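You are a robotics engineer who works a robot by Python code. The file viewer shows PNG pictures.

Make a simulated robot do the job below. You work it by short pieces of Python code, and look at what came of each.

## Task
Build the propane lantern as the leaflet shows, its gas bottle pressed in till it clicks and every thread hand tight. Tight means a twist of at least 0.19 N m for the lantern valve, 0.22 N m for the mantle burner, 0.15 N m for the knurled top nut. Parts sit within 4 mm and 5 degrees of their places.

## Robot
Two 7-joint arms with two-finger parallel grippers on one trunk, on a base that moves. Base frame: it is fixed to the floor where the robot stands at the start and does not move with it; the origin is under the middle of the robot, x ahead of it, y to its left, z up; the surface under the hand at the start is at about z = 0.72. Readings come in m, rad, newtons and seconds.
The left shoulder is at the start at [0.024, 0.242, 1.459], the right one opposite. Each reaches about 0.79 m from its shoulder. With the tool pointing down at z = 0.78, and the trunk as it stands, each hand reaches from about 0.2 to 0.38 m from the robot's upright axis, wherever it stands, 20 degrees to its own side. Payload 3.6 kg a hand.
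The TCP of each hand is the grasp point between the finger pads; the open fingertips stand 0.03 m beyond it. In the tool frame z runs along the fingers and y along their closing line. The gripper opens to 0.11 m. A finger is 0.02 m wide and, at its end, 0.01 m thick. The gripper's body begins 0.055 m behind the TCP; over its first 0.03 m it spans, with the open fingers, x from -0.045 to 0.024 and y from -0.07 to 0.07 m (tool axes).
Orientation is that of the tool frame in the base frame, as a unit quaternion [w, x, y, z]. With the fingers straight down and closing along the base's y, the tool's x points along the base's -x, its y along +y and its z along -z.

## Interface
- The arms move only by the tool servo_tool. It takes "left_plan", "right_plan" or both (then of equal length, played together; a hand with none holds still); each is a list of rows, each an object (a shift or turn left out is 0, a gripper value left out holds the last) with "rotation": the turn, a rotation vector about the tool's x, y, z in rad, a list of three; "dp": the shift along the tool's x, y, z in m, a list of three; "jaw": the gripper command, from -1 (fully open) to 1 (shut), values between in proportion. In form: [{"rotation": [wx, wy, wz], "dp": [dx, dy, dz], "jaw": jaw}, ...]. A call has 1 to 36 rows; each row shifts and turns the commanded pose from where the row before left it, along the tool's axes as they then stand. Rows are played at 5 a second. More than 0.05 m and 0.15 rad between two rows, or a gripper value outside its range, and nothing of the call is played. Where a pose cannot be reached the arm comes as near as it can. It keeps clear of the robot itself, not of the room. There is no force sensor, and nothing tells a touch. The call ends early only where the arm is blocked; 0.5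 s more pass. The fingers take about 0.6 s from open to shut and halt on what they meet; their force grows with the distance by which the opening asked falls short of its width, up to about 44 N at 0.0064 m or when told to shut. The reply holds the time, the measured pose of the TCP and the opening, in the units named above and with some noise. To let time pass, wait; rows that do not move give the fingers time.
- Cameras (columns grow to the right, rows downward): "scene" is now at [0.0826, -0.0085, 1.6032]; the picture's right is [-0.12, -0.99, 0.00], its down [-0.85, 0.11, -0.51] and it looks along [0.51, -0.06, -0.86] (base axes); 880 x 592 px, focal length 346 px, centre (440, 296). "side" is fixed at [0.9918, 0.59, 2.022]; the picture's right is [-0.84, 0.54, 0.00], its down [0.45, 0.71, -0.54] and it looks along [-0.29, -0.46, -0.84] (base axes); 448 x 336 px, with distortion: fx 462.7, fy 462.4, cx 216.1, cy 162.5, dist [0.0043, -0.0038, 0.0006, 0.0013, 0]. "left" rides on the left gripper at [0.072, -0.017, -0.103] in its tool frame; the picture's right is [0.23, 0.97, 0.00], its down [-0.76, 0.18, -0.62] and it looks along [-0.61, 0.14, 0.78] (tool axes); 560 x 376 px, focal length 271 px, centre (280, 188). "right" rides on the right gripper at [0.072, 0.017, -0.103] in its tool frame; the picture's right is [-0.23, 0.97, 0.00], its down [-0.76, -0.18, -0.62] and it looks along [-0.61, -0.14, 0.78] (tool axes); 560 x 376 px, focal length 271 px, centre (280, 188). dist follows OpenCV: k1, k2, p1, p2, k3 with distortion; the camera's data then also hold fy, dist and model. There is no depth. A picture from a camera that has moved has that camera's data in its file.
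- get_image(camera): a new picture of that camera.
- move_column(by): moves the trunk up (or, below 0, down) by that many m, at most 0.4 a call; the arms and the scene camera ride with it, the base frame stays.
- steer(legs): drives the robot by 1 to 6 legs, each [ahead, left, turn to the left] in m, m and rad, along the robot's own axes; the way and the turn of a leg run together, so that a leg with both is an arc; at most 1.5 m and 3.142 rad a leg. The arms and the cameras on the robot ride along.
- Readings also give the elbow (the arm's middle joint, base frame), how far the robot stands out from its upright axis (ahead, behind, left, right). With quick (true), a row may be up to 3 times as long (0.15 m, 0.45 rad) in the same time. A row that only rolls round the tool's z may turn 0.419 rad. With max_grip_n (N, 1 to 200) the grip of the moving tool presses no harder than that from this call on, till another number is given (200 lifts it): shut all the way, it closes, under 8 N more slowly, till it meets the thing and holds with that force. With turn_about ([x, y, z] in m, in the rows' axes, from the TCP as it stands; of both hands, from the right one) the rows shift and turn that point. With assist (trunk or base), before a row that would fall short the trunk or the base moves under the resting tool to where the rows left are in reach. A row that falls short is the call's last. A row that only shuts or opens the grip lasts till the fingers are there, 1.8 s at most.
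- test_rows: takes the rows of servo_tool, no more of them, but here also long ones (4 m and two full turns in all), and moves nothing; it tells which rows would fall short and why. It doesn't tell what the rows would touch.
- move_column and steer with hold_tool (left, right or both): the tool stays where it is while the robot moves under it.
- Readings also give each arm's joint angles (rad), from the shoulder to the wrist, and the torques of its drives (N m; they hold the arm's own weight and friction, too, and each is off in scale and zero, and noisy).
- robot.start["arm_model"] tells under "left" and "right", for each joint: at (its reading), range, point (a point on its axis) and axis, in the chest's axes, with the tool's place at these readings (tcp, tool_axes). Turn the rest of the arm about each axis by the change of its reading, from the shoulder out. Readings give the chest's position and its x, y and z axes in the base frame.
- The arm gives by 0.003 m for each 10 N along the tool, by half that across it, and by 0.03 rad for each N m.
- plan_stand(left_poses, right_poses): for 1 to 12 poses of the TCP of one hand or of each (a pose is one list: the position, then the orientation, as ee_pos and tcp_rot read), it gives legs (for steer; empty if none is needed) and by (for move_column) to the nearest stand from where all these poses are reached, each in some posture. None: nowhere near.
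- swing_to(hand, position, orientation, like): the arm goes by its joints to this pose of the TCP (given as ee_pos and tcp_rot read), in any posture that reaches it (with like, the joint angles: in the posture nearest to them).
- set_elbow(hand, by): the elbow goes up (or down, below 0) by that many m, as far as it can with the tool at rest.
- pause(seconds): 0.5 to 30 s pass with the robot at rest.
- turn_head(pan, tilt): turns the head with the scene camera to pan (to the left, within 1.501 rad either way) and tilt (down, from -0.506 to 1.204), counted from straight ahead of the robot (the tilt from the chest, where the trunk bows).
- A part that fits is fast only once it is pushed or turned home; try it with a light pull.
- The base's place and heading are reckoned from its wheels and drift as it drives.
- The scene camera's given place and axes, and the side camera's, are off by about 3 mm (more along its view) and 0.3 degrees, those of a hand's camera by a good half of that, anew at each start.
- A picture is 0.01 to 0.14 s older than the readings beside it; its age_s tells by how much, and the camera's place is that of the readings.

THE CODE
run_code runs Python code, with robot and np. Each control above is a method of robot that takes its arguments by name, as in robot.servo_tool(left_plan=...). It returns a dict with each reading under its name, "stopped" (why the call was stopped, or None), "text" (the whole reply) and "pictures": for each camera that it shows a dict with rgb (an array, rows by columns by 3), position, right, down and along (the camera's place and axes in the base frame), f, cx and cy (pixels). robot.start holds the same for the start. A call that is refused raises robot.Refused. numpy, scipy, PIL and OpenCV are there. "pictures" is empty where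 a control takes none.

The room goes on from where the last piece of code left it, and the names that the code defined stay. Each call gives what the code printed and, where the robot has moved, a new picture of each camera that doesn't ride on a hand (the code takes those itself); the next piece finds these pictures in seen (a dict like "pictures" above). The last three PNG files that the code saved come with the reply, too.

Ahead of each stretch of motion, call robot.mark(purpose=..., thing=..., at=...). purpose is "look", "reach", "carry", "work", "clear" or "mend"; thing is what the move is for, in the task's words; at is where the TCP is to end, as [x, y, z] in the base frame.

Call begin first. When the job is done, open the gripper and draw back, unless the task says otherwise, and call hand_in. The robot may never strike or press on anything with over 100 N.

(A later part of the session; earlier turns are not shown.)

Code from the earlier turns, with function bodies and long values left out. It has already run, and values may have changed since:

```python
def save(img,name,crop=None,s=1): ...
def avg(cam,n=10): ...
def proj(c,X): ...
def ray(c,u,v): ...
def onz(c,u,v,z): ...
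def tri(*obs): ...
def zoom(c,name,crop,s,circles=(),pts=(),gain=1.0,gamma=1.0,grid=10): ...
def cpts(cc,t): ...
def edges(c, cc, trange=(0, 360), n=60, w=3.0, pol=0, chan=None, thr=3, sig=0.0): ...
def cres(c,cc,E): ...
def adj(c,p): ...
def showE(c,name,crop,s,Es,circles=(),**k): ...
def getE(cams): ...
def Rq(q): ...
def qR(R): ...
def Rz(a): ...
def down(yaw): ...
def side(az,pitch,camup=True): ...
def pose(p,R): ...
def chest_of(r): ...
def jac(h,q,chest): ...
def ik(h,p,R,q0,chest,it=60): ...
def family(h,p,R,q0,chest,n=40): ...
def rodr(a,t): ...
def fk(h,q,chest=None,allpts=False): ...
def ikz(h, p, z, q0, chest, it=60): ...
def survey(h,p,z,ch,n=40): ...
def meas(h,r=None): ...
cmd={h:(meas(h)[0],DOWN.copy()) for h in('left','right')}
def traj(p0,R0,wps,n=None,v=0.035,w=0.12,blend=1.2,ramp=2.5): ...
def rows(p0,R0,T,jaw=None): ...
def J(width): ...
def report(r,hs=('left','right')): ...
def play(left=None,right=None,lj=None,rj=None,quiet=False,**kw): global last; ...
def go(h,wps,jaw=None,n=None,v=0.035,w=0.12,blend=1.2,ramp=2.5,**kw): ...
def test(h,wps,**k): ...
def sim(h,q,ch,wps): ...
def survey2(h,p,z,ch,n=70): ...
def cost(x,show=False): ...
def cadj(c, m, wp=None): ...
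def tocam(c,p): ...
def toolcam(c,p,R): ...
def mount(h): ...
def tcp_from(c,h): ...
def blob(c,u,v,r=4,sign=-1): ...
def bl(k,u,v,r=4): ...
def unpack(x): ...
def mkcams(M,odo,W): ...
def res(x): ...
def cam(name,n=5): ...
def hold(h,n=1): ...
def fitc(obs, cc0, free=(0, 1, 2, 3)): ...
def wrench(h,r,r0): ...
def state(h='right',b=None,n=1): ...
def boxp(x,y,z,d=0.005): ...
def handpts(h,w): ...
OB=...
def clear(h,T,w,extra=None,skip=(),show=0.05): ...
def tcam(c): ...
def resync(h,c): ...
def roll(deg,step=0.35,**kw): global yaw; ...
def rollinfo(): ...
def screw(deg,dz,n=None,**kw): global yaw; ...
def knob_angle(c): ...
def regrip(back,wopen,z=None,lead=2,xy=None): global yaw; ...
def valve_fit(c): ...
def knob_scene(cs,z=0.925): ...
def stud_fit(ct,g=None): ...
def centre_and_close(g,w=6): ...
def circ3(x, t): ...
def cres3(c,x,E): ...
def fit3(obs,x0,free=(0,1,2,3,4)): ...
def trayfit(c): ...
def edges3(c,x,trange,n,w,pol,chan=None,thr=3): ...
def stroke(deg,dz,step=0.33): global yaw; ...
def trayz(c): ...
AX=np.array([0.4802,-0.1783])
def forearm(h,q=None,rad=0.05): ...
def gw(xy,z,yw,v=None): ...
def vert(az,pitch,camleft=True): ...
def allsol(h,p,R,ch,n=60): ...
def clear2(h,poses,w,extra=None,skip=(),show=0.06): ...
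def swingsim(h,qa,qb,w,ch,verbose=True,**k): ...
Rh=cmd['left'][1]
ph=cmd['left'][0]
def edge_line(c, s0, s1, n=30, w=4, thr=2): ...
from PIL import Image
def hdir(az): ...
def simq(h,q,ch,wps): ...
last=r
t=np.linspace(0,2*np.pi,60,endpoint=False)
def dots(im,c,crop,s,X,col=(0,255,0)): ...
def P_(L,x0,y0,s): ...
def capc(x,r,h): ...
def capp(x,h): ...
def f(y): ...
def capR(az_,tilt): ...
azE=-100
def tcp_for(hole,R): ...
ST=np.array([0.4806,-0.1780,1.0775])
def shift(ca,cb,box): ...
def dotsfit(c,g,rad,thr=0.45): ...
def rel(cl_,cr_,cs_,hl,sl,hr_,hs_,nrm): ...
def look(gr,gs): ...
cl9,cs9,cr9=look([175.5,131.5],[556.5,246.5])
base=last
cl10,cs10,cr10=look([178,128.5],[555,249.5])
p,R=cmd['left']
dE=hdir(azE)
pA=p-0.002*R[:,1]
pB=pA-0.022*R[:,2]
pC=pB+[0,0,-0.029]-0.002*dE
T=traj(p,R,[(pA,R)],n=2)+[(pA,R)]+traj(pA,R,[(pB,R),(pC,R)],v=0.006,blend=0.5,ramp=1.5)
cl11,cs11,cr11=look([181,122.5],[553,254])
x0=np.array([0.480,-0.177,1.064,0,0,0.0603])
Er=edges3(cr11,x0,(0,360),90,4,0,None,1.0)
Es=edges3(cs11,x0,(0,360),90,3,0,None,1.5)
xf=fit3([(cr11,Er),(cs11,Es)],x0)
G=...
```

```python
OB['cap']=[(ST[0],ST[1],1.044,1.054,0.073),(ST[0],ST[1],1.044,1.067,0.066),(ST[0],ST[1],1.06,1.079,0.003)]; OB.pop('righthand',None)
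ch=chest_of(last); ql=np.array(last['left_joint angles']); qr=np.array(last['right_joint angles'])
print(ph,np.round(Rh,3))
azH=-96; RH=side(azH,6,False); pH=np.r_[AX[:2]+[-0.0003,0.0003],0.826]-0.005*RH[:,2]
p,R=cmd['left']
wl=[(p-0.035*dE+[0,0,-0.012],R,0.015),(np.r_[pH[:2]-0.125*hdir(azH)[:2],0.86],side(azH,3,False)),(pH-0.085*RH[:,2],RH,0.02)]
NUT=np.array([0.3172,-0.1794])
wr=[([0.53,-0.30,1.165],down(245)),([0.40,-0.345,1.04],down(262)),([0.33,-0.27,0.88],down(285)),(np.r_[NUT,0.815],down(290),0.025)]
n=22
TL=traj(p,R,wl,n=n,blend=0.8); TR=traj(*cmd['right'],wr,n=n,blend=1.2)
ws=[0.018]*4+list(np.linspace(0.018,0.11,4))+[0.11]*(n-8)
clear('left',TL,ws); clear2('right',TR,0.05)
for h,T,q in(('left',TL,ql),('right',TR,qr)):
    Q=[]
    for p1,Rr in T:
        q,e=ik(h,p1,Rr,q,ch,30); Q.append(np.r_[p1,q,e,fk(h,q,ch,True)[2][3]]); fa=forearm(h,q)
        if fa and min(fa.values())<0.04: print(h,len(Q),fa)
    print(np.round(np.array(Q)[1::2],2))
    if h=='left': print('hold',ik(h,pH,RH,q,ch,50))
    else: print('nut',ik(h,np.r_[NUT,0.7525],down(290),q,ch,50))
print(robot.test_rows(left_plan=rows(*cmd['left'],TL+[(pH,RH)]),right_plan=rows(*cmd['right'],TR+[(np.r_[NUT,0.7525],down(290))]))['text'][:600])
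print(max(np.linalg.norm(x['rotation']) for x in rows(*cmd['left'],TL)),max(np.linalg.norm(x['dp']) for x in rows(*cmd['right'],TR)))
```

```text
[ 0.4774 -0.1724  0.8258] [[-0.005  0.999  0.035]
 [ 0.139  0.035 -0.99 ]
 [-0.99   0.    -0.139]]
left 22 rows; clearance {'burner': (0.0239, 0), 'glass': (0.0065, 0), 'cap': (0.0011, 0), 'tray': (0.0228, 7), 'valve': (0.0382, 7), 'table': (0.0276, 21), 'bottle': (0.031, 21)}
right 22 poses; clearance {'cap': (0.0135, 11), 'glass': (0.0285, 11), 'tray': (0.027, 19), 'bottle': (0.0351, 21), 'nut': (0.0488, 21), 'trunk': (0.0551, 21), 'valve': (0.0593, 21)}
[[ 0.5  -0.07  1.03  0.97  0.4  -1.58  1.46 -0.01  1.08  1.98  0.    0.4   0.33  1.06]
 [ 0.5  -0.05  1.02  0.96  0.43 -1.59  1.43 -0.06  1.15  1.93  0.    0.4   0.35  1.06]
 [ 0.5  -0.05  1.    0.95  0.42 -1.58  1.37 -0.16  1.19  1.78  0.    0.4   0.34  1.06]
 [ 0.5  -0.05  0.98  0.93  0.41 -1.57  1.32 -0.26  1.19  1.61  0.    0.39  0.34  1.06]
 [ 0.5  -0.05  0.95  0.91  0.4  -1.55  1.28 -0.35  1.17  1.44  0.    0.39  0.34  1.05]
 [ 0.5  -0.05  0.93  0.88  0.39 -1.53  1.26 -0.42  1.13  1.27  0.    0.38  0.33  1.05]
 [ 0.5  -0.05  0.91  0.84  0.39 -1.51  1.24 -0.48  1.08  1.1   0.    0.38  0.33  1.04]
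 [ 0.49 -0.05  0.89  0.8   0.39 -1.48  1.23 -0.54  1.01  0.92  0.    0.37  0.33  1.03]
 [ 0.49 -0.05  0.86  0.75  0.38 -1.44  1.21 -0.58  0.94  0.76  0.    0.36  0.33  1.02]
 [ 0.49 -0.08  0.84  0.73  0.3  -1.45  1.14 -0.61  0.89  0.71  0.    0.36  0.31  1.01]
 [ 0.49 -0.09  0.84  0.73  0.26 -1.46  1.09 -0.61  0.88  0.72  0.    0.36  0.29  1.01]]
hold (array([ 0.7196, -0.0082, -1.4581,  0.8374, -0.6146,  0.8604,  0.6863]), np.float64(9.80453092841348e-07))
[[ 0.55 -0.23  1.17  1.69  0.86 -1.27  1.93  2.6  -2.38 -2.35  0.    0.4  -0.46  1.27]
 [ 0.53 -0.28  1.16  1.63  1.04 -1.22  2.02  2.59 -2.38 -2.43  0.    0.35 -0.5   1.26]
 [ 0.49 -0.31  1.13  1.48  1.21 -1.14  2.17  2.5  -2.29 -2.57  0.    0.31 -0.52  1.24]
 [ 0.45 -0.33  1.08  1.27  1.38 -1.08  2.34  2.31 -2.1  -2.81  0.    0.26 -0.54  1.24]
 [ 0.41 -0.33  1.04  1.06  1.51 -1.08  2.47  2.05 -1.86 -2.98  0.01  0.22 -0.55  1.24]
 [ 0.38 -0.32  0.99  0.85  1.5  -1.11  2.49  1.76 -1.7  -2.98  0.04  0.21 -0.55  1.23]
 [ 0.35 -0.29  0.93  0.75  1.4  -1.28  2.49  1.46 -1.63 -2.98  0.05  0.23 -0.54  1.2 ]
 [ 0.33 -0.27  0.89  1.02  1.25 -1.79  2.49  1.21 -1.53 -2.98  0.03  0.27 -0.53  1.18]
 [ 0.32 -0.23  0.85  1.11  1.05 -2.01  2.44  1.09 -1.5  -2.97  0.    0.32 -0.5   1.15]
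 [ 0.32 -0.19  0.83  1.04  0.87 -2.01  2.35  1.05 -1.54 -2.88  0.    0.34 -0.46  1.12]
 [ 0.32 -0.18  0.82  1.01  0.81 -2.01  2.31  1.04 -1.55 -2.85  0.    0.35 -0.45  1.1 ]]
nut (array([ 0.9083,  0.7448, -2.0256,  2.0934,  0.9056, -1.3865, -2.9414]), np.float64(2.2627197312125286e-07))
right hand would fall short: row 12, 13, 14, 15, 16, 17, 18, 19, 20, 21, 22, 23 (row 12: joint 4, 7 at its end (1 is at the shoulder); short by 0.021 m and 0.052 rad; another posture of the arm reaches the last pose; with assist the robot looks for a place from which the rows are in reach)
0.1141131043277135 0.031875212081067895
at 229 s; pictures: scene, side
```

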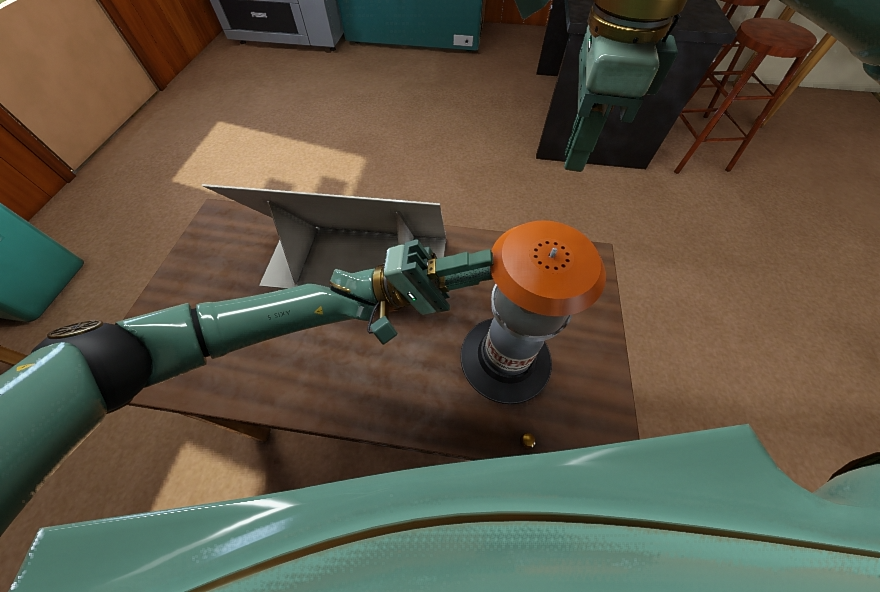

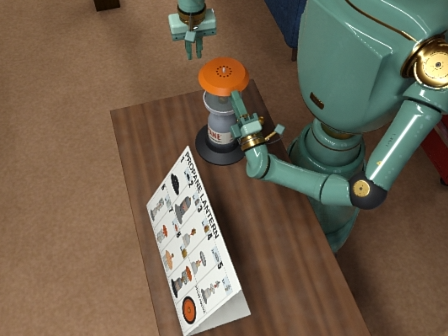

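```python
def chk(h,T,q):
    Q=[]
    for p1,Rr in T:
        q,e=ik(h,p1,Rr,q,ch,30); Q.append(np.r_[p1,q,e,fk(h,q,ch,True)[2][3]]); fa=forearm(h,q)
        if fa and min(fa.values())<0.04: print(h,len(Q),fa)
    print(np.round(np.array(Q)[1::2],2)); return q
YN=268
wr=[([0.55,-0.34,1.145],down(235)),([0.49,-0.385,0.96],down(222)),([0.355,-0.335,0.83],down(245)),([0.318,-0.23,0.815],down(YN)),(np.r_[NUT,0.805],down(YN),0.02)]
n=24
TR=traj(*cmd['right'],wr,n=n,blend=1.1); clear2('right',TR,0.05); q=chk('right',TR,qr)
print('nut',ik('right',np.r_[NUT,0.7525],down(YN),q,ch,50))
TL=traj(*cmd['left'],wl,n=n,blend=0.8)
print(robot.test_rows(left_plan=rows(*cmd['left'],TL+[(pH,RH)]),right_plan=rows(*cmd['right'],TR+[(np.r_[NUT,0.7525],down(YN))]))['text'][:600])
print(max(np.linalg.norm(x['rotation']) for x in rows(*cmd['right'],TR)),max(np.linalg.norm(x['dp']) for x in rows(*cmd['right'],TR)))
print(np.round([x[0]-cmd['left'][0] for x in TL[:6]],4))
```

```text
right 24 poses; clearance {'cap': (0.0337, 13), 'glass': (0.025, 17), 'tray': (0.0187, 17), 'burner': (0.0542, 16), 'bottle': (0.0419, 20), 'valve': (0.0555, 17), 'nut': (0.0392, 23), 'table': (0.0555, 23), 'foot': (0.0584, 23)}
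[[ 0.55 -0.23  1.17  1.68  0.85 -1.27  1.91  2.58 -2.37 -2.35  0.    0.4  -0.46  1.27]
 [ 0.55 -0.3   1.15  1.61  1.03 -1.23  1.92  2.53 -2.36 -2.4   0.    0.36 -0.49  1.26]
 [ 0.54 -0.34  1.12  1.47  1.16 -1.17  1.95  2.4  -2.27 -2.48  0.    0.32 -0.52  1.24]
 [ 0.52 -0.36  1.06  1.26  1.26 -1.13  2.02  2.18 -2.06 -2.57  0.    0.29 -0.53  1.22]
 [ 0.5  -0.38  0.99  1.08  1.33 -1.15  2.05  1.95 -1.81 -2.66  0.    0.26 -0.54  1.21]
 [ 0.47 -0.37  0.94  0.92  1.38 -1.2   2.11  1.74 -1.59 -2.74  0.    0.24 -0.54  1.2 ]
 [ 0.42 -0.36  0.89  0.78  1.4  -1.28  2.2   1.5  -1.43 -2.8   0.    0.23 -0.54  1.2 ]
 [ 0.37 -0.34  0.85  0.66  1.36 -1.36  2.25  1.25 -1.32 -2.83  0.    0.23 -0.54  1.18]
 [ 0.34 -0.29  0.83  0.59  1.25 -1.44  2.3   1.08 -1.39 -2.82  0.    0.23 -0.53  1.15]
 [ 0.32 -0.24  0.82  0.57  1.08 -1.49  2.32  1.03 -1.57 -2.79  0.    0.25 -0.5   1.1 ]
 [ 0.32 -0.2   0.81  0.57  0.92 -1.52  2.3   1.04 -1.7  -2.71  0.    0.27 -0.47  1.07]
 [ 0.32 -0.18  0.8   0.56  0.86 -1.53  2.28  1.04 -1.74 -2.67  0.    0.27 -0.46  1.06]]
nut (array([ 0.5078,  0.8084, -1.5488,  2.0934,  0.9117, -1.5711, -2.7796]), np.float64(1.1155512508966572e-07))
every row is in reach
0.10515809803089105 0.03402534712676107
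[[ 0.0004  0.0024 -0.0008]
 [ 0.0017  0.0096 -0.0034]
 [ 0.0037  0.021  -0.0079]
 [ 0.005   0.0297 -0.0138]
 [ 0.0054  0.0336 -0.0221]
 [ 0.005   0.0345 -0.0319]]
at 229 s; pictures: scene, side
```

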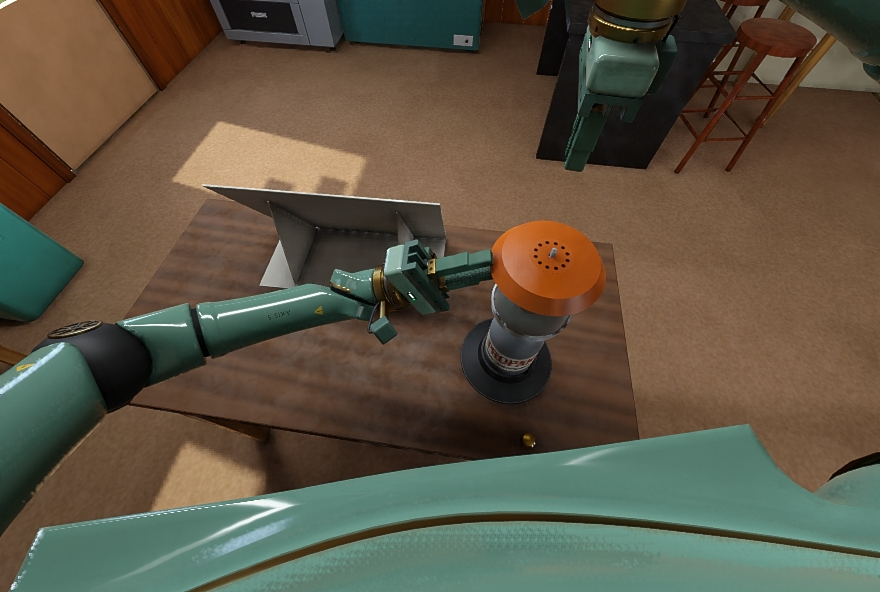

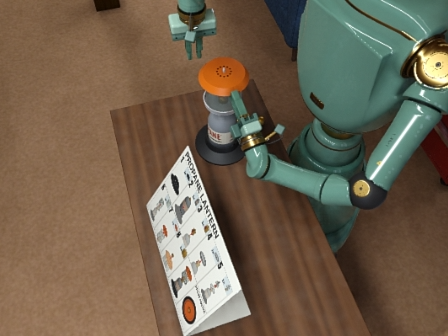

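```python
p,R=cmd['left']; pD=p-0.036*dE+[0,0,-0.01]
robot.mark(purpose='clear',thing='orange cap',at=[float(x) for x in pD])
r=go('left',[(pD,R)],v=0.016,ramp=1.5,quiet=True)
wl=[(np.r_[pH[:2]-0.128*hdir(azH)[:2],0.86],side(azH,3,False)),(pH-0.10*RH[:,2],RH,0.02)]
wr=[([0.55,-0.35,1.145],down(235)),([0.485,-0.41,0.95],down(218)),([0.335,-0.36,0.82],down(242)),([0.312,-0.24,0.812],down(YN)),(np.r_[NUT,0.805],down(YN),0.02)]
n=24
TL=traj(*cmd['left'],wl,n=n,blend=0.8); TR=traj(*cmd['right'],wr,n=n,blend=1.1)
clear('left',TL,[0.03]+[0.11]*(n-1)); clear2('right',TR,0.05)
tx=robot.test_rows(left_plan=rows(*cmd['left'],TL),right_plan=rows(*cmd['right'],TR))['text']; print(tx[:300])
if tx.startswith('every'):
    robot.mark(purpose='reach',thing='knurled top nut',at=[float(NUT[0]),float(NUT[1]),0.7525])
    r=play(left=TL,right=TR,lj={3:-1.0},rj={10:J(0.05)})
    crn=cam('right',8); cln=cam('left',6)
    zoom(crn,'/tmp/r2.png',(0,0,560,376),2,[(NUT[0],NUT[1],0.7195,0.011),(NUT[0],NUT[1],0.735,0.011)],grid=50,gamma=0.8)
    zoom(cln,'/tmp/l1.png',(0,0,560,376),2,[(AX[0],AX[1],0.80,0.0486),(AX[0],AX[1],0.85,0.0486)],grid=50,gamma=0.8)
```

```text
left 24 rows; clearance {'glass': (0.0231, 1), 'cap': (0.0324, 0), 'burner': (0.0411, 1), 'tray': (0.0184, 3), 'valve': (0.0376, 4), 'table': (0.0292, 23), 'bottle': (0.0424, 23)}
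right 24 poses; clearance {'tray': (0.0388, 17), 'glass': (0.0437, 23), 'cap': (0.0364, 23), 'bottle': (0.0433, 23), 'table': (0.0555, 23), 'nut': (0.0392, 23), 'foot': (0.0584, 23)}
every row is in reach
t 235.5 stopped None
  left [ 0.4901 -0.0752  0.8371] err mm [-0.7 -1.1  0.1] rot deg [-0.3   0.27 -0.01] w 0.1098
    q [0.723, 0.281, -1.447, 1.094, -0.618, 0.909, 0.696] tq [11.52, -0.62, 4.68, 4.61, 0.74, 0.64, 0.06] el [0.3564, 0.2991, 1.012]
  right [ 0.3184 -0.1812  0.8067] err mm [ 1.2 -1.8  1.7] rot deg [-0.32  0.17 -0.27] w 0.0496
    q [0.597, 0.86, -1.573, 2.262, 1.038, -1.716, -2.662] tq [5.73, 3.64, 3.29, 4.76, -0.02, 0.06, 0.0] el [0.2829, -0.4618, 1.0601]
at 236 s; pictures: scene, side, r2.png, l1.png
```

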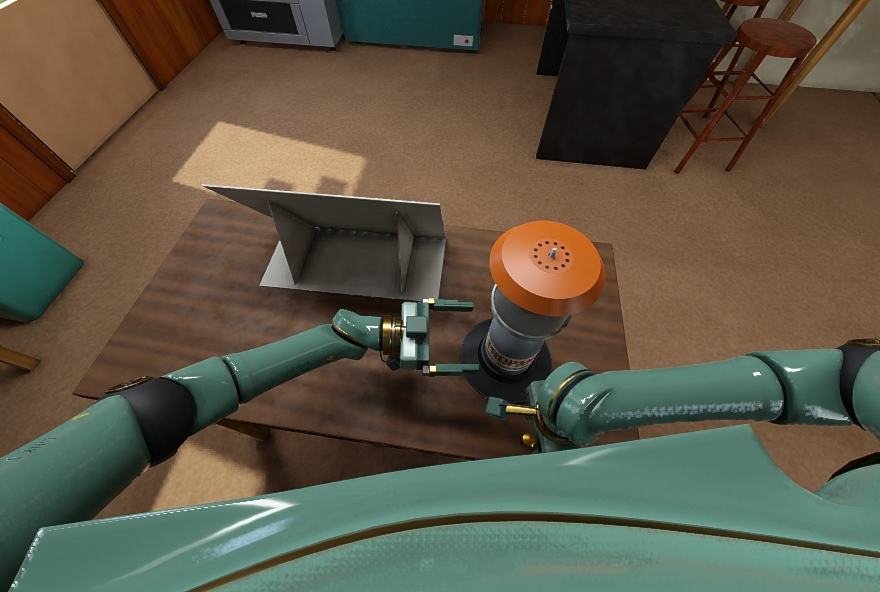

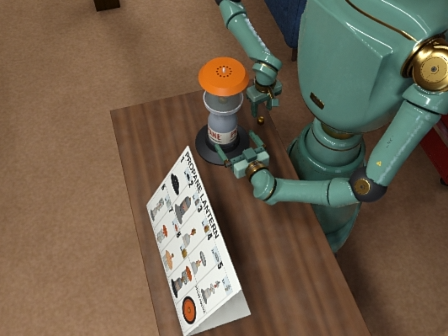

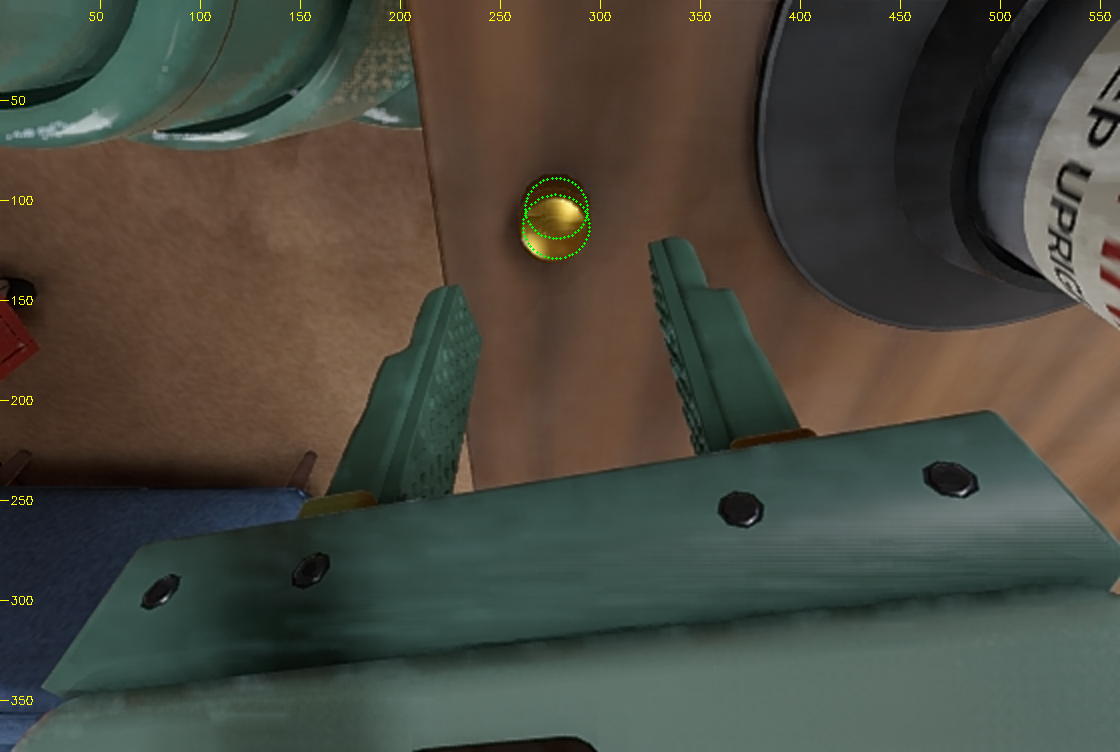

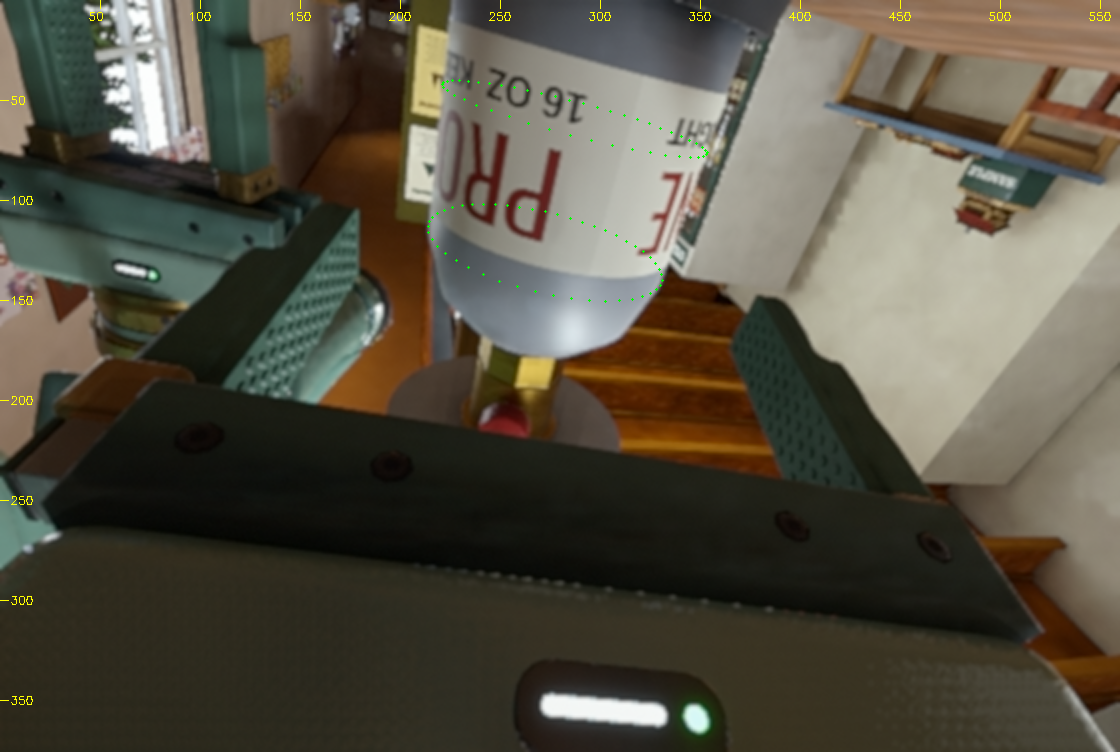

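```python
crn=cam('right',12); csn=cam('scene',8)
print(crn['tcp'][0],crn['position'])
a=zoom(crn,None,(250,80,306,140),13,grid=10,gamma=0.55); b=zoom(crn,None,(250,80,306,140),13,[(NUT[0],NUT[1],0.7195,0.011),(NUT[0],NUT[1],0.7295,0.011)],grid=10,gamma=0.9)
Image.fromarray(np.hstack([a,b])).save('/tmp/r2.png')
zoom(csn,'/tmp/s2.png',(510,422,546,458),20,[(0.3172,-0.1794,0.7195,0.011),(0.3172,-0.1794,0.7295,0.011)],grid=5,gamma=0.6)
cdn=cam('side',12); zoom(cdn,'/tmp/d2.png',(248,108,274,134),24,[(0.3172,-0.1794,0.7195,0.011),(0.3172,-0.1794,0.7295,0.011)],grid=5,gamma=0.6)
```

```text
[ 0.318  -0.1807  0.8063] [ 0.3381 -0.1084  0.9052]
at 236 s; pictures: r2.png, s2.png, d2.png
```

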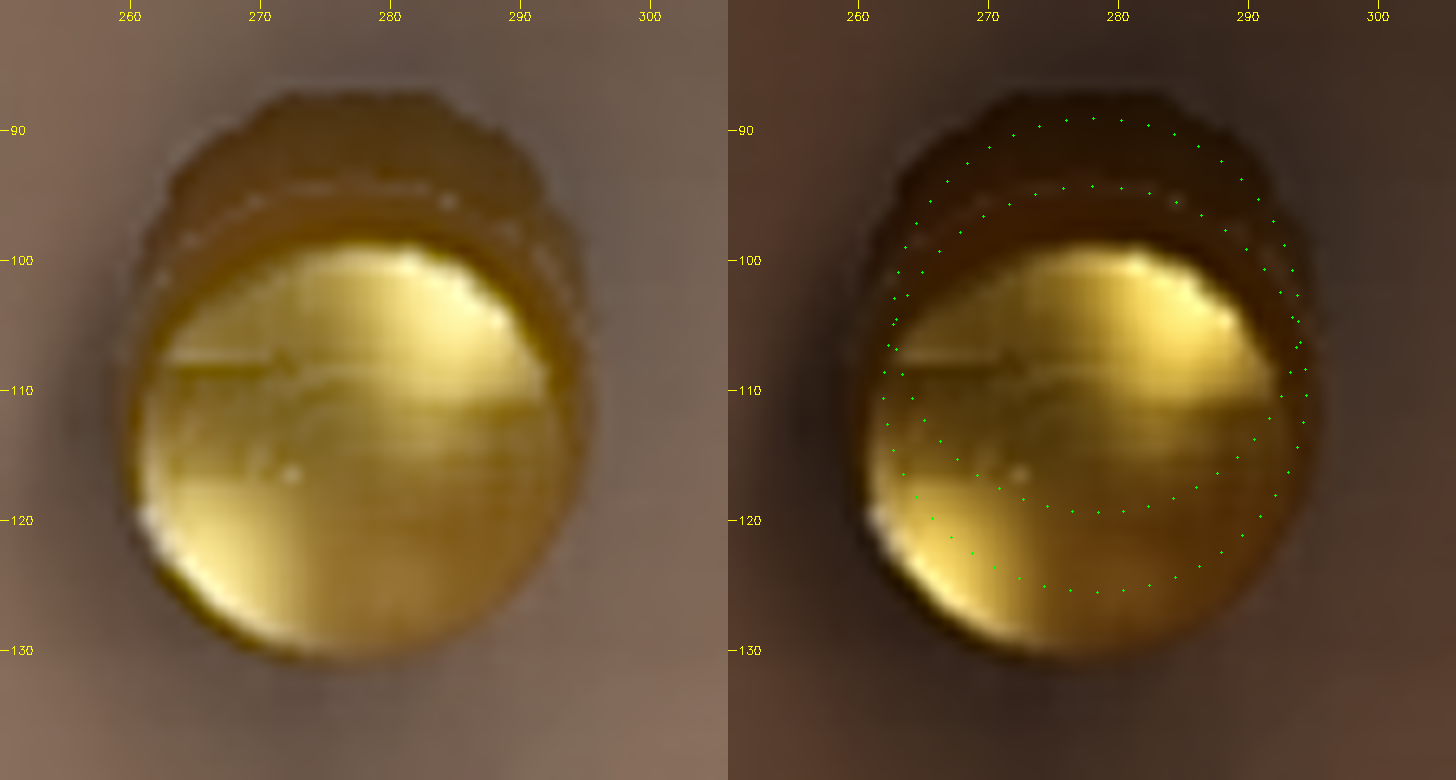

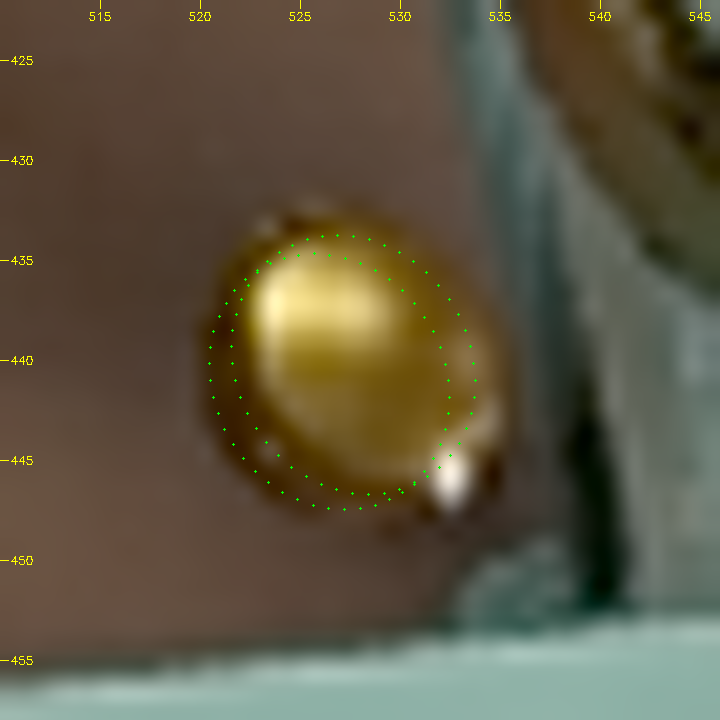

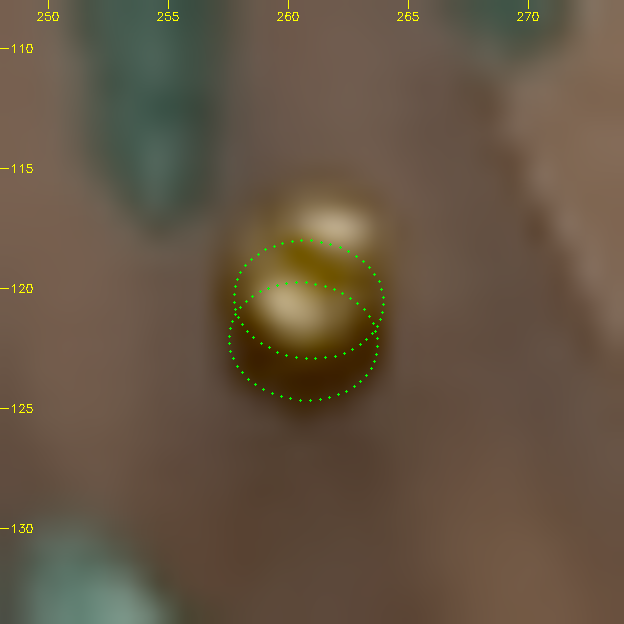

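```python
Rn=down(YN); pn=np.array([0.3166,-0.1779,0.7510])
r=go('right',[(pn,Rn)],v=0.014,ramp=2,jaw={0:J(0.04)})
crn2=cam('right',10); pt,Rt=crn2['tcp']; print(pt)
tc=tcam(crn2); zt=pt[2]-0.7195
zoom(crn2,'/tmp/r2.png',(225,95,335,195),9,[(pt[0],pt[1]-0.0009,0.7195,0.0121),(pt[0],pt[1]-0.0009,0.7315,0.0121),(pt[0],pt[1]-0.0009,0.7365,0.0108)],grid=10,gamma=0.6)
```

```text
t 237.0 stopped None
  right [ 0.3161 -0.1799  0.7518] err mm [-0.5 -2.   0.8] rot deg [-0.24  0.25 -0.27] w 0.0395
    q [0.546, 0.798, -1.602, 2.072, 0.908, -1.546, -2.759] tq [5.82, 3.37, 2.94, 4.85, -0.03, 0.04, 0.03] el [0.2761, -0.4459, 1.0444]
[ 0.3186 -0.1796  0.7522]
at 237 s; pictures: scene, side, r2.png
```

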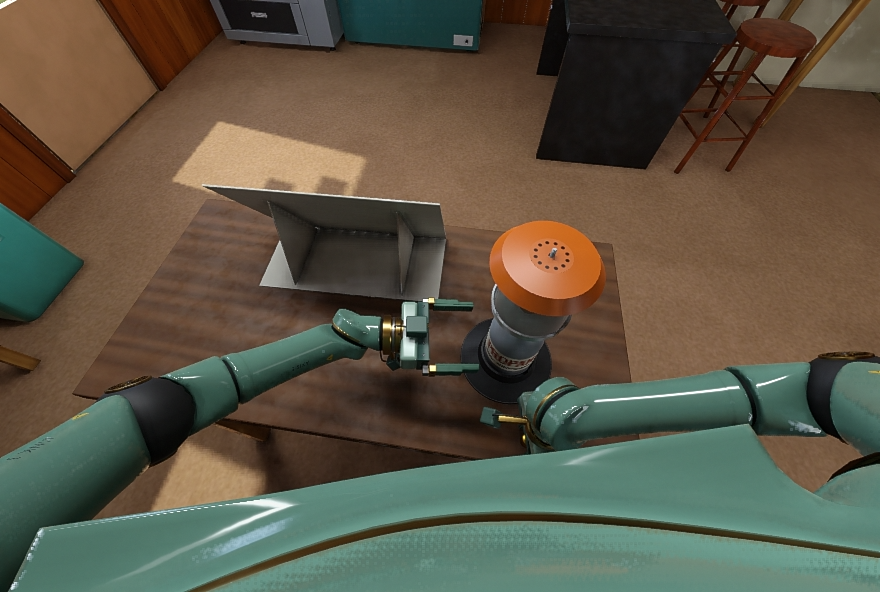

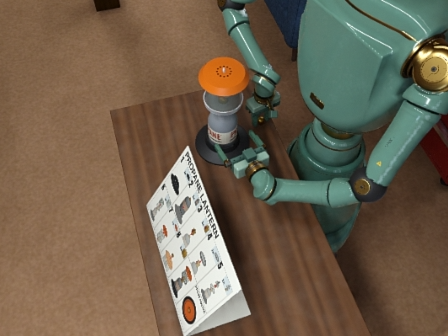

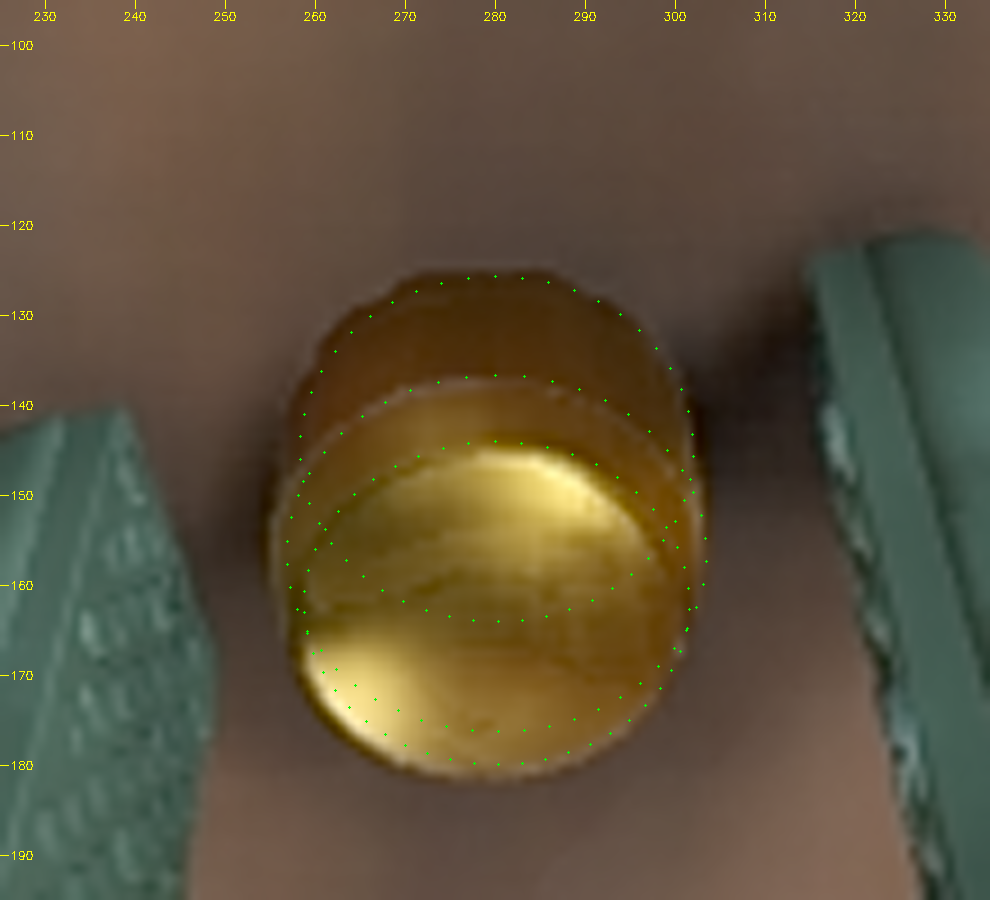

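```python
r=play(right=hold('right',1),rj=1.0,max_grip_n=30)
crn3=cam('right',10); pt,Rt=crn3['tcp']; print(pt)
ch=chest_of(last); ql=np.array(last['left_joint angles']); qr=np.array(last['right_joint angles'])
OB.pop('nut',None)
YT=283
wr=[(pn+[-0.002,-0.004,0.035],Rn,0.015),([0.315,-0.25,0.815],down(YN-3)),([0.34,-0.36,0.84],down(242)),([0.485,-0.41,0.97],down(222)),([0.52,-0.35,1.14],down(245)),(np.r_[ST[:2]+[0.003,-0.02],1.142],down(YT-3)),(np.r_[ST[:2],1.125],down(YT),0.012)]
n=30
TR=traj(*cmd['right'],wr,n=n,blend=1.0); nutpts=np.stack([0.0124*np.cos(t),0.0124*np.sin(t),0*t+0.033],1)
clear2('right',TR[2:-3],0.024,nutpts); q=chk('right',TR,qr)
print(robot.test_rows(right_plan=rows(*cmd['right'],TR+[(np.r_[ST[:2],1.10],down(YT))]))['text'][:600])
print(max(np.linalg.norm(x['rotation']) for x in rows(*cmd['right'],TR)),max(np.linalg.norm(x['dp']) for x in rows(*cmd['right'],TR)))
# bottle centre from the left camera
E=np.vstack([edges(cln,[AX[0],AX[1],z_,0.0486],(a0,a0+2),1,4,0,None,2) for z_ in np.linspace(0.785,0.85,14) for a0 in(0,)]) if False else None
zoom(cln,'/tmp/l1.png',(190,0,390,180),5,[(AX[0],AX[1],z_,0.0486) for z_ in(0.785,0.80,0.825,0.85)],grid=20,gamma=0.8); print(cln['tcp'][0],cmd['left'][0])
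```

```text
t 238.4 stopped None
  right [ 0.3159 -0.18    0.7516] err mm [-0.7 -2.1  0.6] rot deg [-0.24  0.25 -0.27] w 0.0236
    q [0.546, 0.799, -1.602, 2.072, 0.908, -1.545, -2.761] tq [6.36, 2.6, 3.1, 4.52, 0.02, -0.02, 0.05] el [0.2761, -0.4459, 1.0444]
[ 0.3184 -0.1797  0.752 ]
right 25 poses; clearance {'table': (0.0236, 0), 'foot': (0.0507, 0), 'bottle': (0.0445, 1), 'tray': (0.0373, 5), 'glass': (0.0434, 5), 'cap': (0.0249, 24), 'burner': (0.0279, 24)}
[[ 0.32 -0.18  0.76  0.56  0.82 -1.6   2.13  0.93 -1.58 -2.74  0.    0.28 -0.45  1.05]
 [ 0.32 -0.2   0.79  0.58  0.92 -1.58  2.24  0.97 -1.61 -2.72  0.    0.27 -0.47  1.07]
 [ 0.32 -0.25  0.81  0.6   1.12 -1.55  2.32  0.99 -1.49 -2.78  0.    0.25 -0.51  1.12]
 [ 0.33 -0.31  0.83  0.62  1.33 -1.5   2.32  1.05 -1.31 -2.82  0.    0.22 -0.54  1.17]
 [ 0.36 -0.36  0.85  0.68  1.46 -1.43  2.28  1.21 -1.22 -2.86  0.    0.21 -0.55  1.21]
 [ 0.4  -0.38  0.89  0.8   1.49 -1.34  2.22  1.48 -1.33 -2.88  0.    0.21 -0.55  1.22]
 [ 0.45 -0.4   0.94  0.92  1.47 -1.24  2.13  1.72 -1.5  -2.84  0.    0.22 -0.55  1.22]
 [ 0.48 -0.4   0.99  1.04  1.42 -1.17  2.06  1.92 -1.71 -2.78  0.    0.24 -0.55  1.22]
 [ 0.5  -0.38  1.05  1.19  1.36 -1.11  2.06  2.13 -1.97 -2.73  0.    0.26 -0.54  1.23]
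 [ 0.51 -0.36  1.1   1.36  1.27 -1.09  2.05  2.37 -2.23 -2.65  0.    0.29 -0.53  1.23]
 [ 0.51 -0.32  1.14  1.49  1.17 -1.12  2.07  2.53 -2.36 -2.61  0.    0.32 -0.52  1.24]
 [ 0.5  -0.27  1.14  1.52  1.05 -1.14  2.15  2.58 -2.38 -2.61  0.    0.35 -0.5   1.24]
 [ 0.49 -0.22  1.14  1.54  0.91 -1.16  2.19  2.6  -2.39 -2.62  0.    0.38 -0.47  1.24]
 [ 0.48 -0.19  1.13  1.51  0.81 -1.17  2.21  2.57 -2.38 -2.63  0.    0.4  -0.45  1.23]
 [ 0.48 -0.18  1.13  1.5   0.79 -1.17  2.21  2.55 -2.38 -2.63  0.    0.41 -0.44  1.23]]
every row is in reach
0.1125844771175124 0.03301678908741226
[ 0.4893 -0.0744  0.8381] [ 0.4908 -0.0741  0.837 ]
at 238 s; pictures: scene, side, l1.png
```

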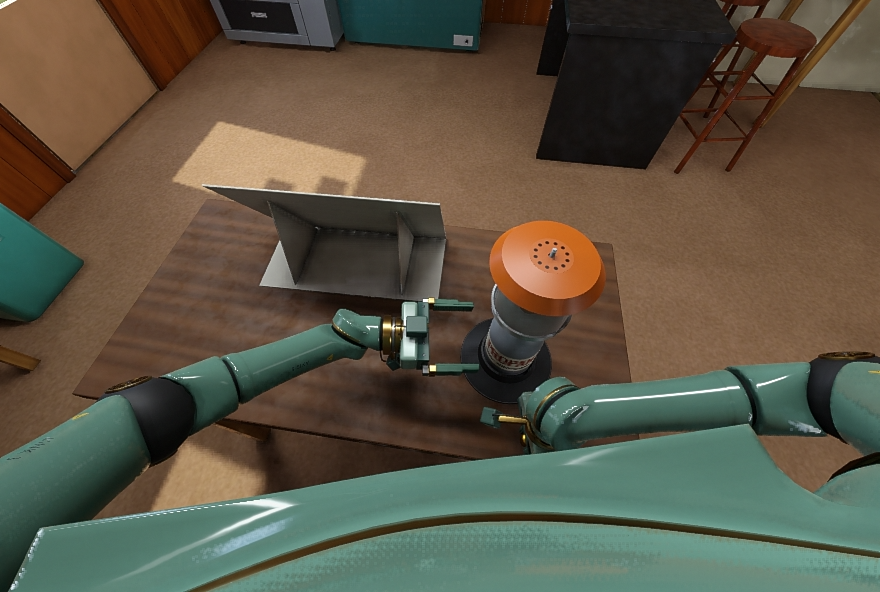

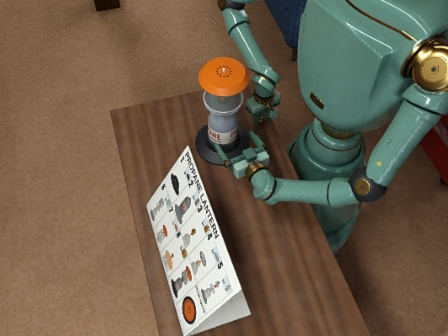

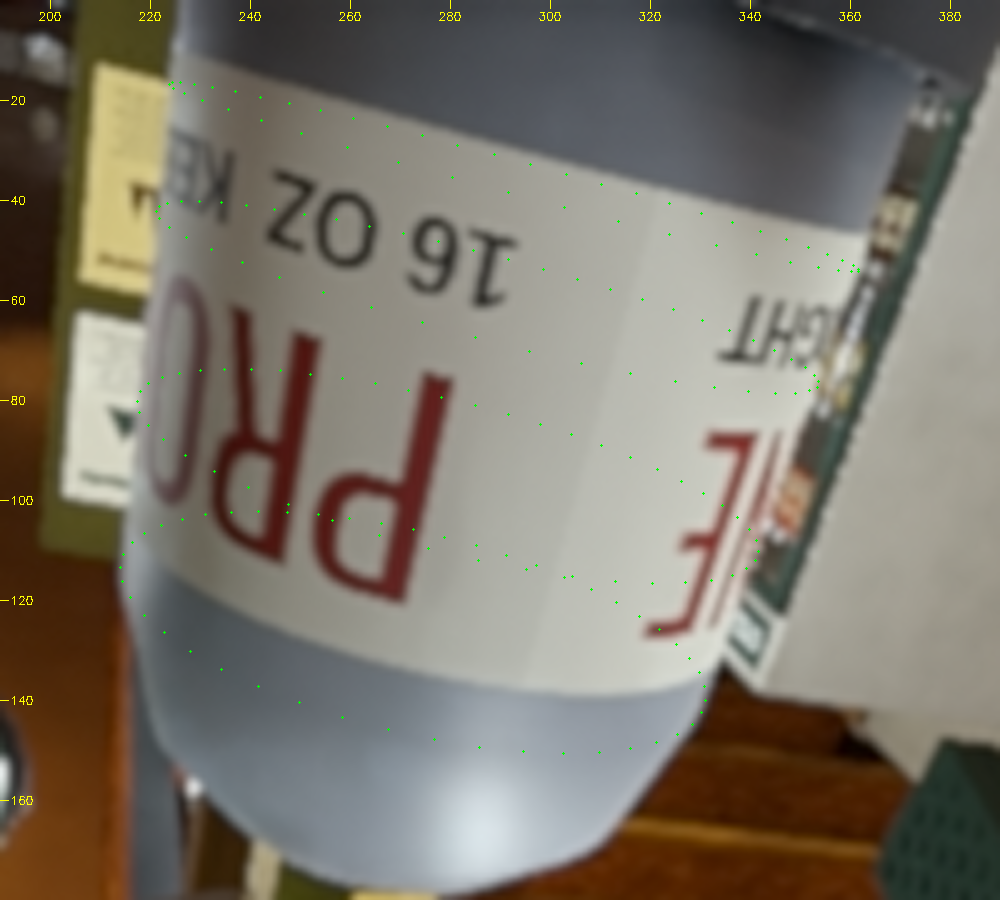

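```python
YT=290
wr=[(pn+[-0.002,-0.004,0.035],Rn,0.015),([0.315,-0.25,0.815],down(YN-4)),([0.34,-0.36,0.84],down(240)),([0.485,-0.41,0.97],down(220)),([0.52,-0.35,1.145],down(246)),(np.r_[ST[:2],1.143],down(YT))]
n=29
TR=traj(*cmd['right'],wr,n=n,blend=1.0); clear2('right',TR[2:],0.024,nutpts)
pH=np.r_[AX[:2]+[0.0003,0.0003],0.826]-0.005*RH[:,2]
TL=hold('left',9)+traj(*cmd['left'],[(pH,RH)],n=10); TL+=[TL[-1]]*(n-len(TL))
clear('left',TL,0.11)
tx=robot.test_rows(left_plan=rows(*cmd['left'],TL),right_plan=rows(*cmd['right'],TR))['text']; print(tx[:300])
if tx.startswith('every'):
    robot.mark(purpose='carry',thing='knurled top nut',at=[float(ST[0]),float(ST[1]),1.105])
    r=play(left=TL,right=TR,lj={21:1.0})
    crs=cam('right',12); css=cam('scene',10); pt,Rt=crs['tcp']; print(pt)
    zoom(crs,'/tmp/r2.png',(225,75,335,195),8,[(ST[0],ST[1],1.0785,0.003),(ST[0],ST[1],1.068,0.0036)],grid=10,gamma=0.7)
    zoom(css,'/tmp/s2.png',(525,200,600,280),11,[(ST[0],ST[1],1.0785,0.003),(pt[0],pt[1],pt[2]-0.0325,0.0124)],grid=10,gamma=0.7)
```

```text
right 27 poses; clearance {'table': (0.024, 0), 'foot': (0.0508, 0), 'bottle': (0.0444, 1), 'tray': (0.0361, 4), 'glass': (0.0427, 4), 'cap': (0.0313, 25), 'burner': (0.0343, 25)}
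left 29 rows; clearance {'table': (0.0188, 28), 'bottle': (0.0051, 28), 'foot': (0.0143, 18), 'valve': (0.0333, 18)}
every row is in reach
t 244.6 stopped None
  left [ 0.48   -0.1738  0.8261] err mm [-1.  -0.7 -0.4] rot deg [-0.1  -0.18 -0.26] w 0.0955
    q [0.712, -0.03, -1.45, 0.789, -0.627, 0.895, 0.658] tq [10.39, -4.07, 4.11, 3.48, 0.62, 0.36, 0.06] el [0.3542, 0.2033, 1.0027]
  right [ 0.483  -0.1782  1.144 ] err mm [ 2.4 -0.2  1. ] rot deg [ 0.    0.   -0.05] w 0.0236
    q [1.52, 0.78, -1.147, 2.196, 2.609, -2.426, -2.721] tq [13.49, 0.41, 6.76, -0.35, -0.01, 0.04, 0.07] el [0.4131, -0.4399, 1.2339]
[ 0.4827 -0.1775  1.1429]
at 245 s; pictures: scene, side, r2.png, s2.png
```

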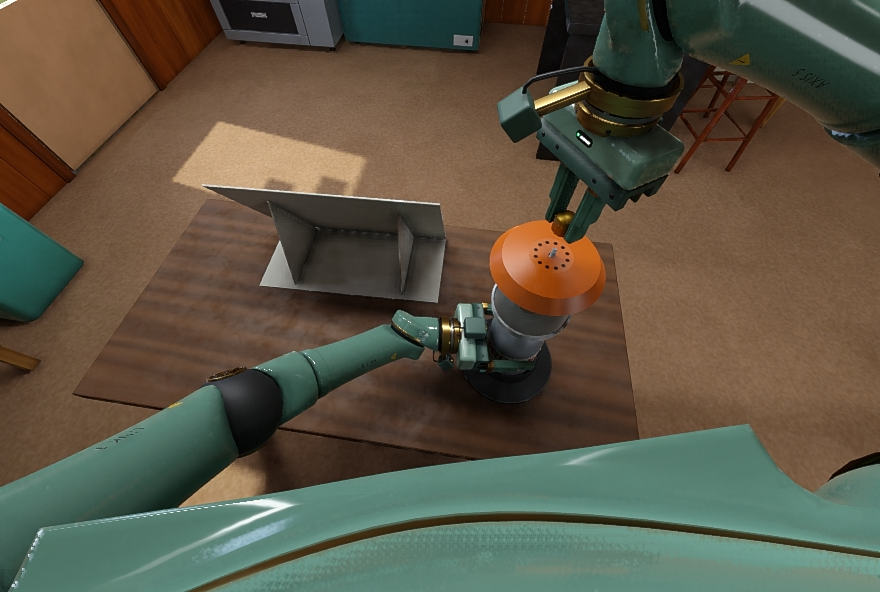

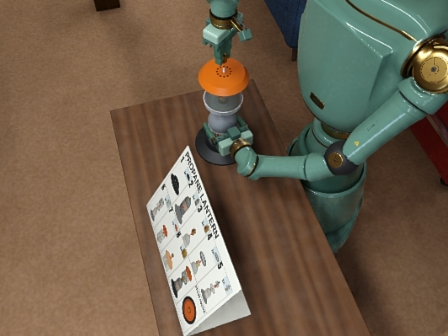

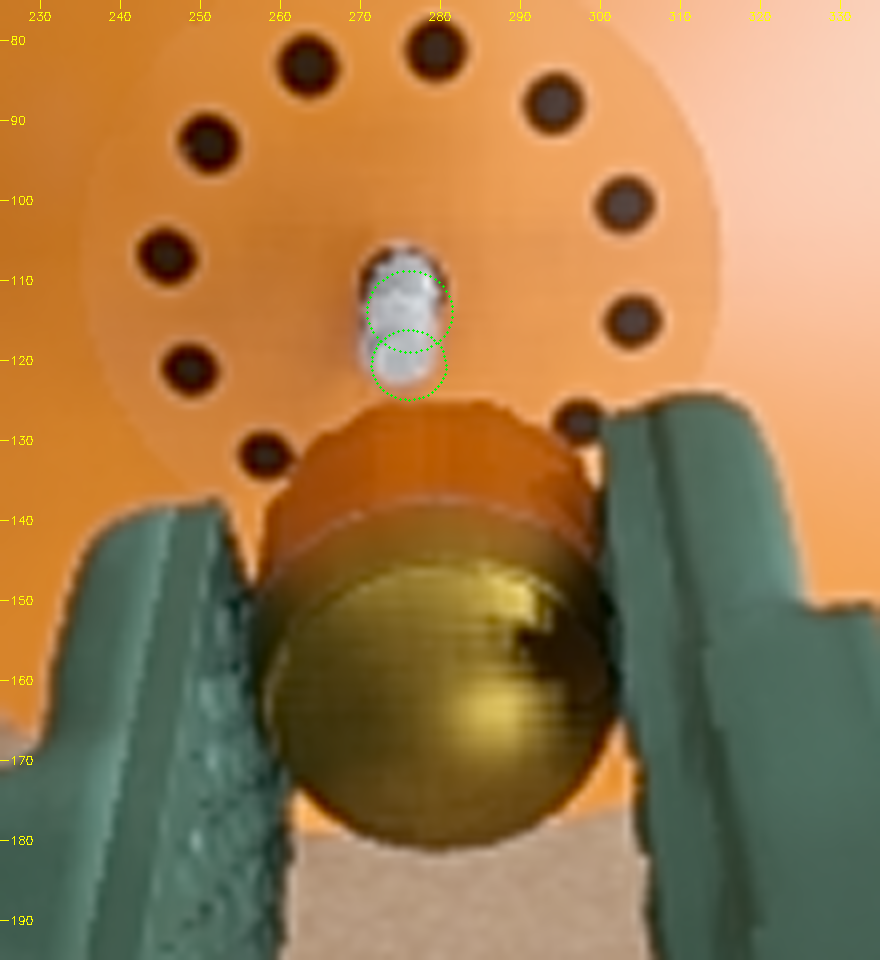

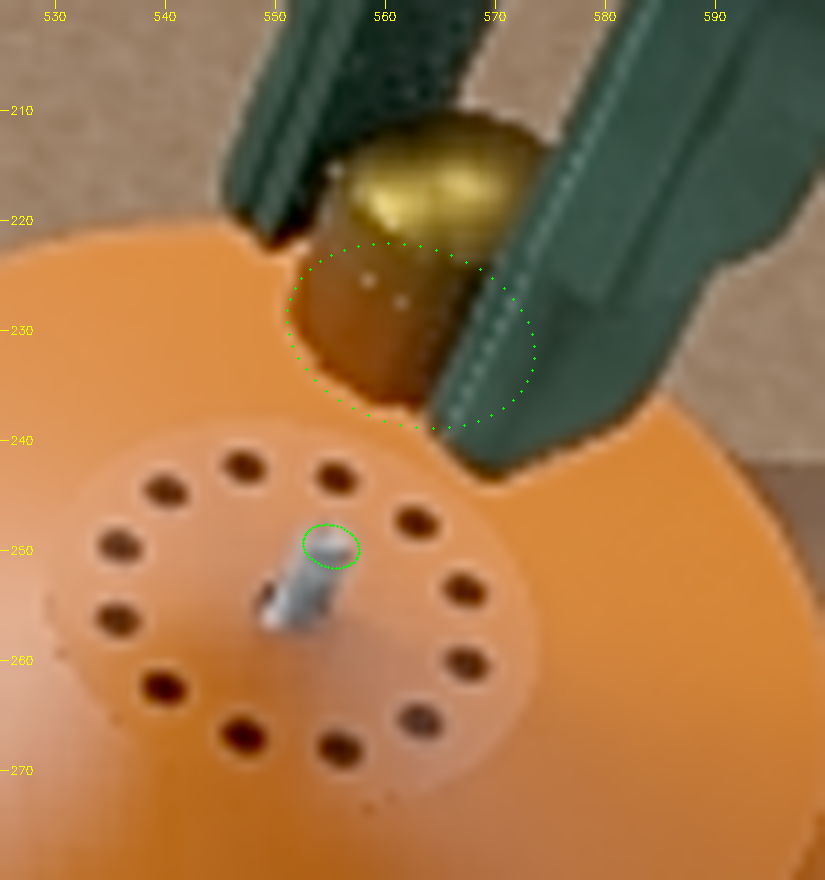

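```python
pt,Rt=crs['tcp']; w_=0.0236
F=[pt+Rt@np.array([sx*0.01,sy*(w_/2+e),0.03]) for sx in(1,-1) for sy in(1,-1) for e in(0,0.01)]
im=zoom(css,None,(540,205,590,250),20,[],F,grid=5,gamma=0.6); nb=pt+Rt@np.array([0,0,0.0325])
dots(im,css,(540,205),20,circ3(np.r_[nb,0,0,0.0122],t)); dots(im,css,(540,205),20,circ3(np.r_[nb+[0,0,0.0125],0,0,0.0122],t),(0,255,255)); Image.fromarray(im).save('/tmp/s2.png')
im=zoom(crs,None,(235,100,325,190),11,[],F,grid=10,gamma=0.6); nb2=pt+Rt@np.array([-0.0009,0,0.0325])
dots(im,crs,(235,100),11,circ3(np.r_[nb2,0,0,0.0122],t)); dots(im,crs,(235,100),11,circ3(np.r_[nb2+[0,0,0.0125],0,0,0.0122],t),(0,255,255)); Image.fromarray(im).save('/tmp/r2.png')
X=onz(crs,274.9,119.0,1.0785); print('stud in right cam',X,'tool',Rt.T@(X-pt))
_,P11=dotsfit(cr11,np.array([180,121]),35); Q11=np.array([onz(cr11,u,v,1.067) for u,v in P11]); print('ring r',np.linalg.norm(Q11-Q11.mean(0),axis=1).mean(),Q11.mean(0))
```

```text
stud in right cam [ 0.4797 -0.1769  1.0785] tool [ 0.0017 -0.0028  0.0644]
ring r 0.019701449856390888 [ 0.4797 -0.178   1.067 ]
at 245 s; pictures: s2.png, r2.png
```

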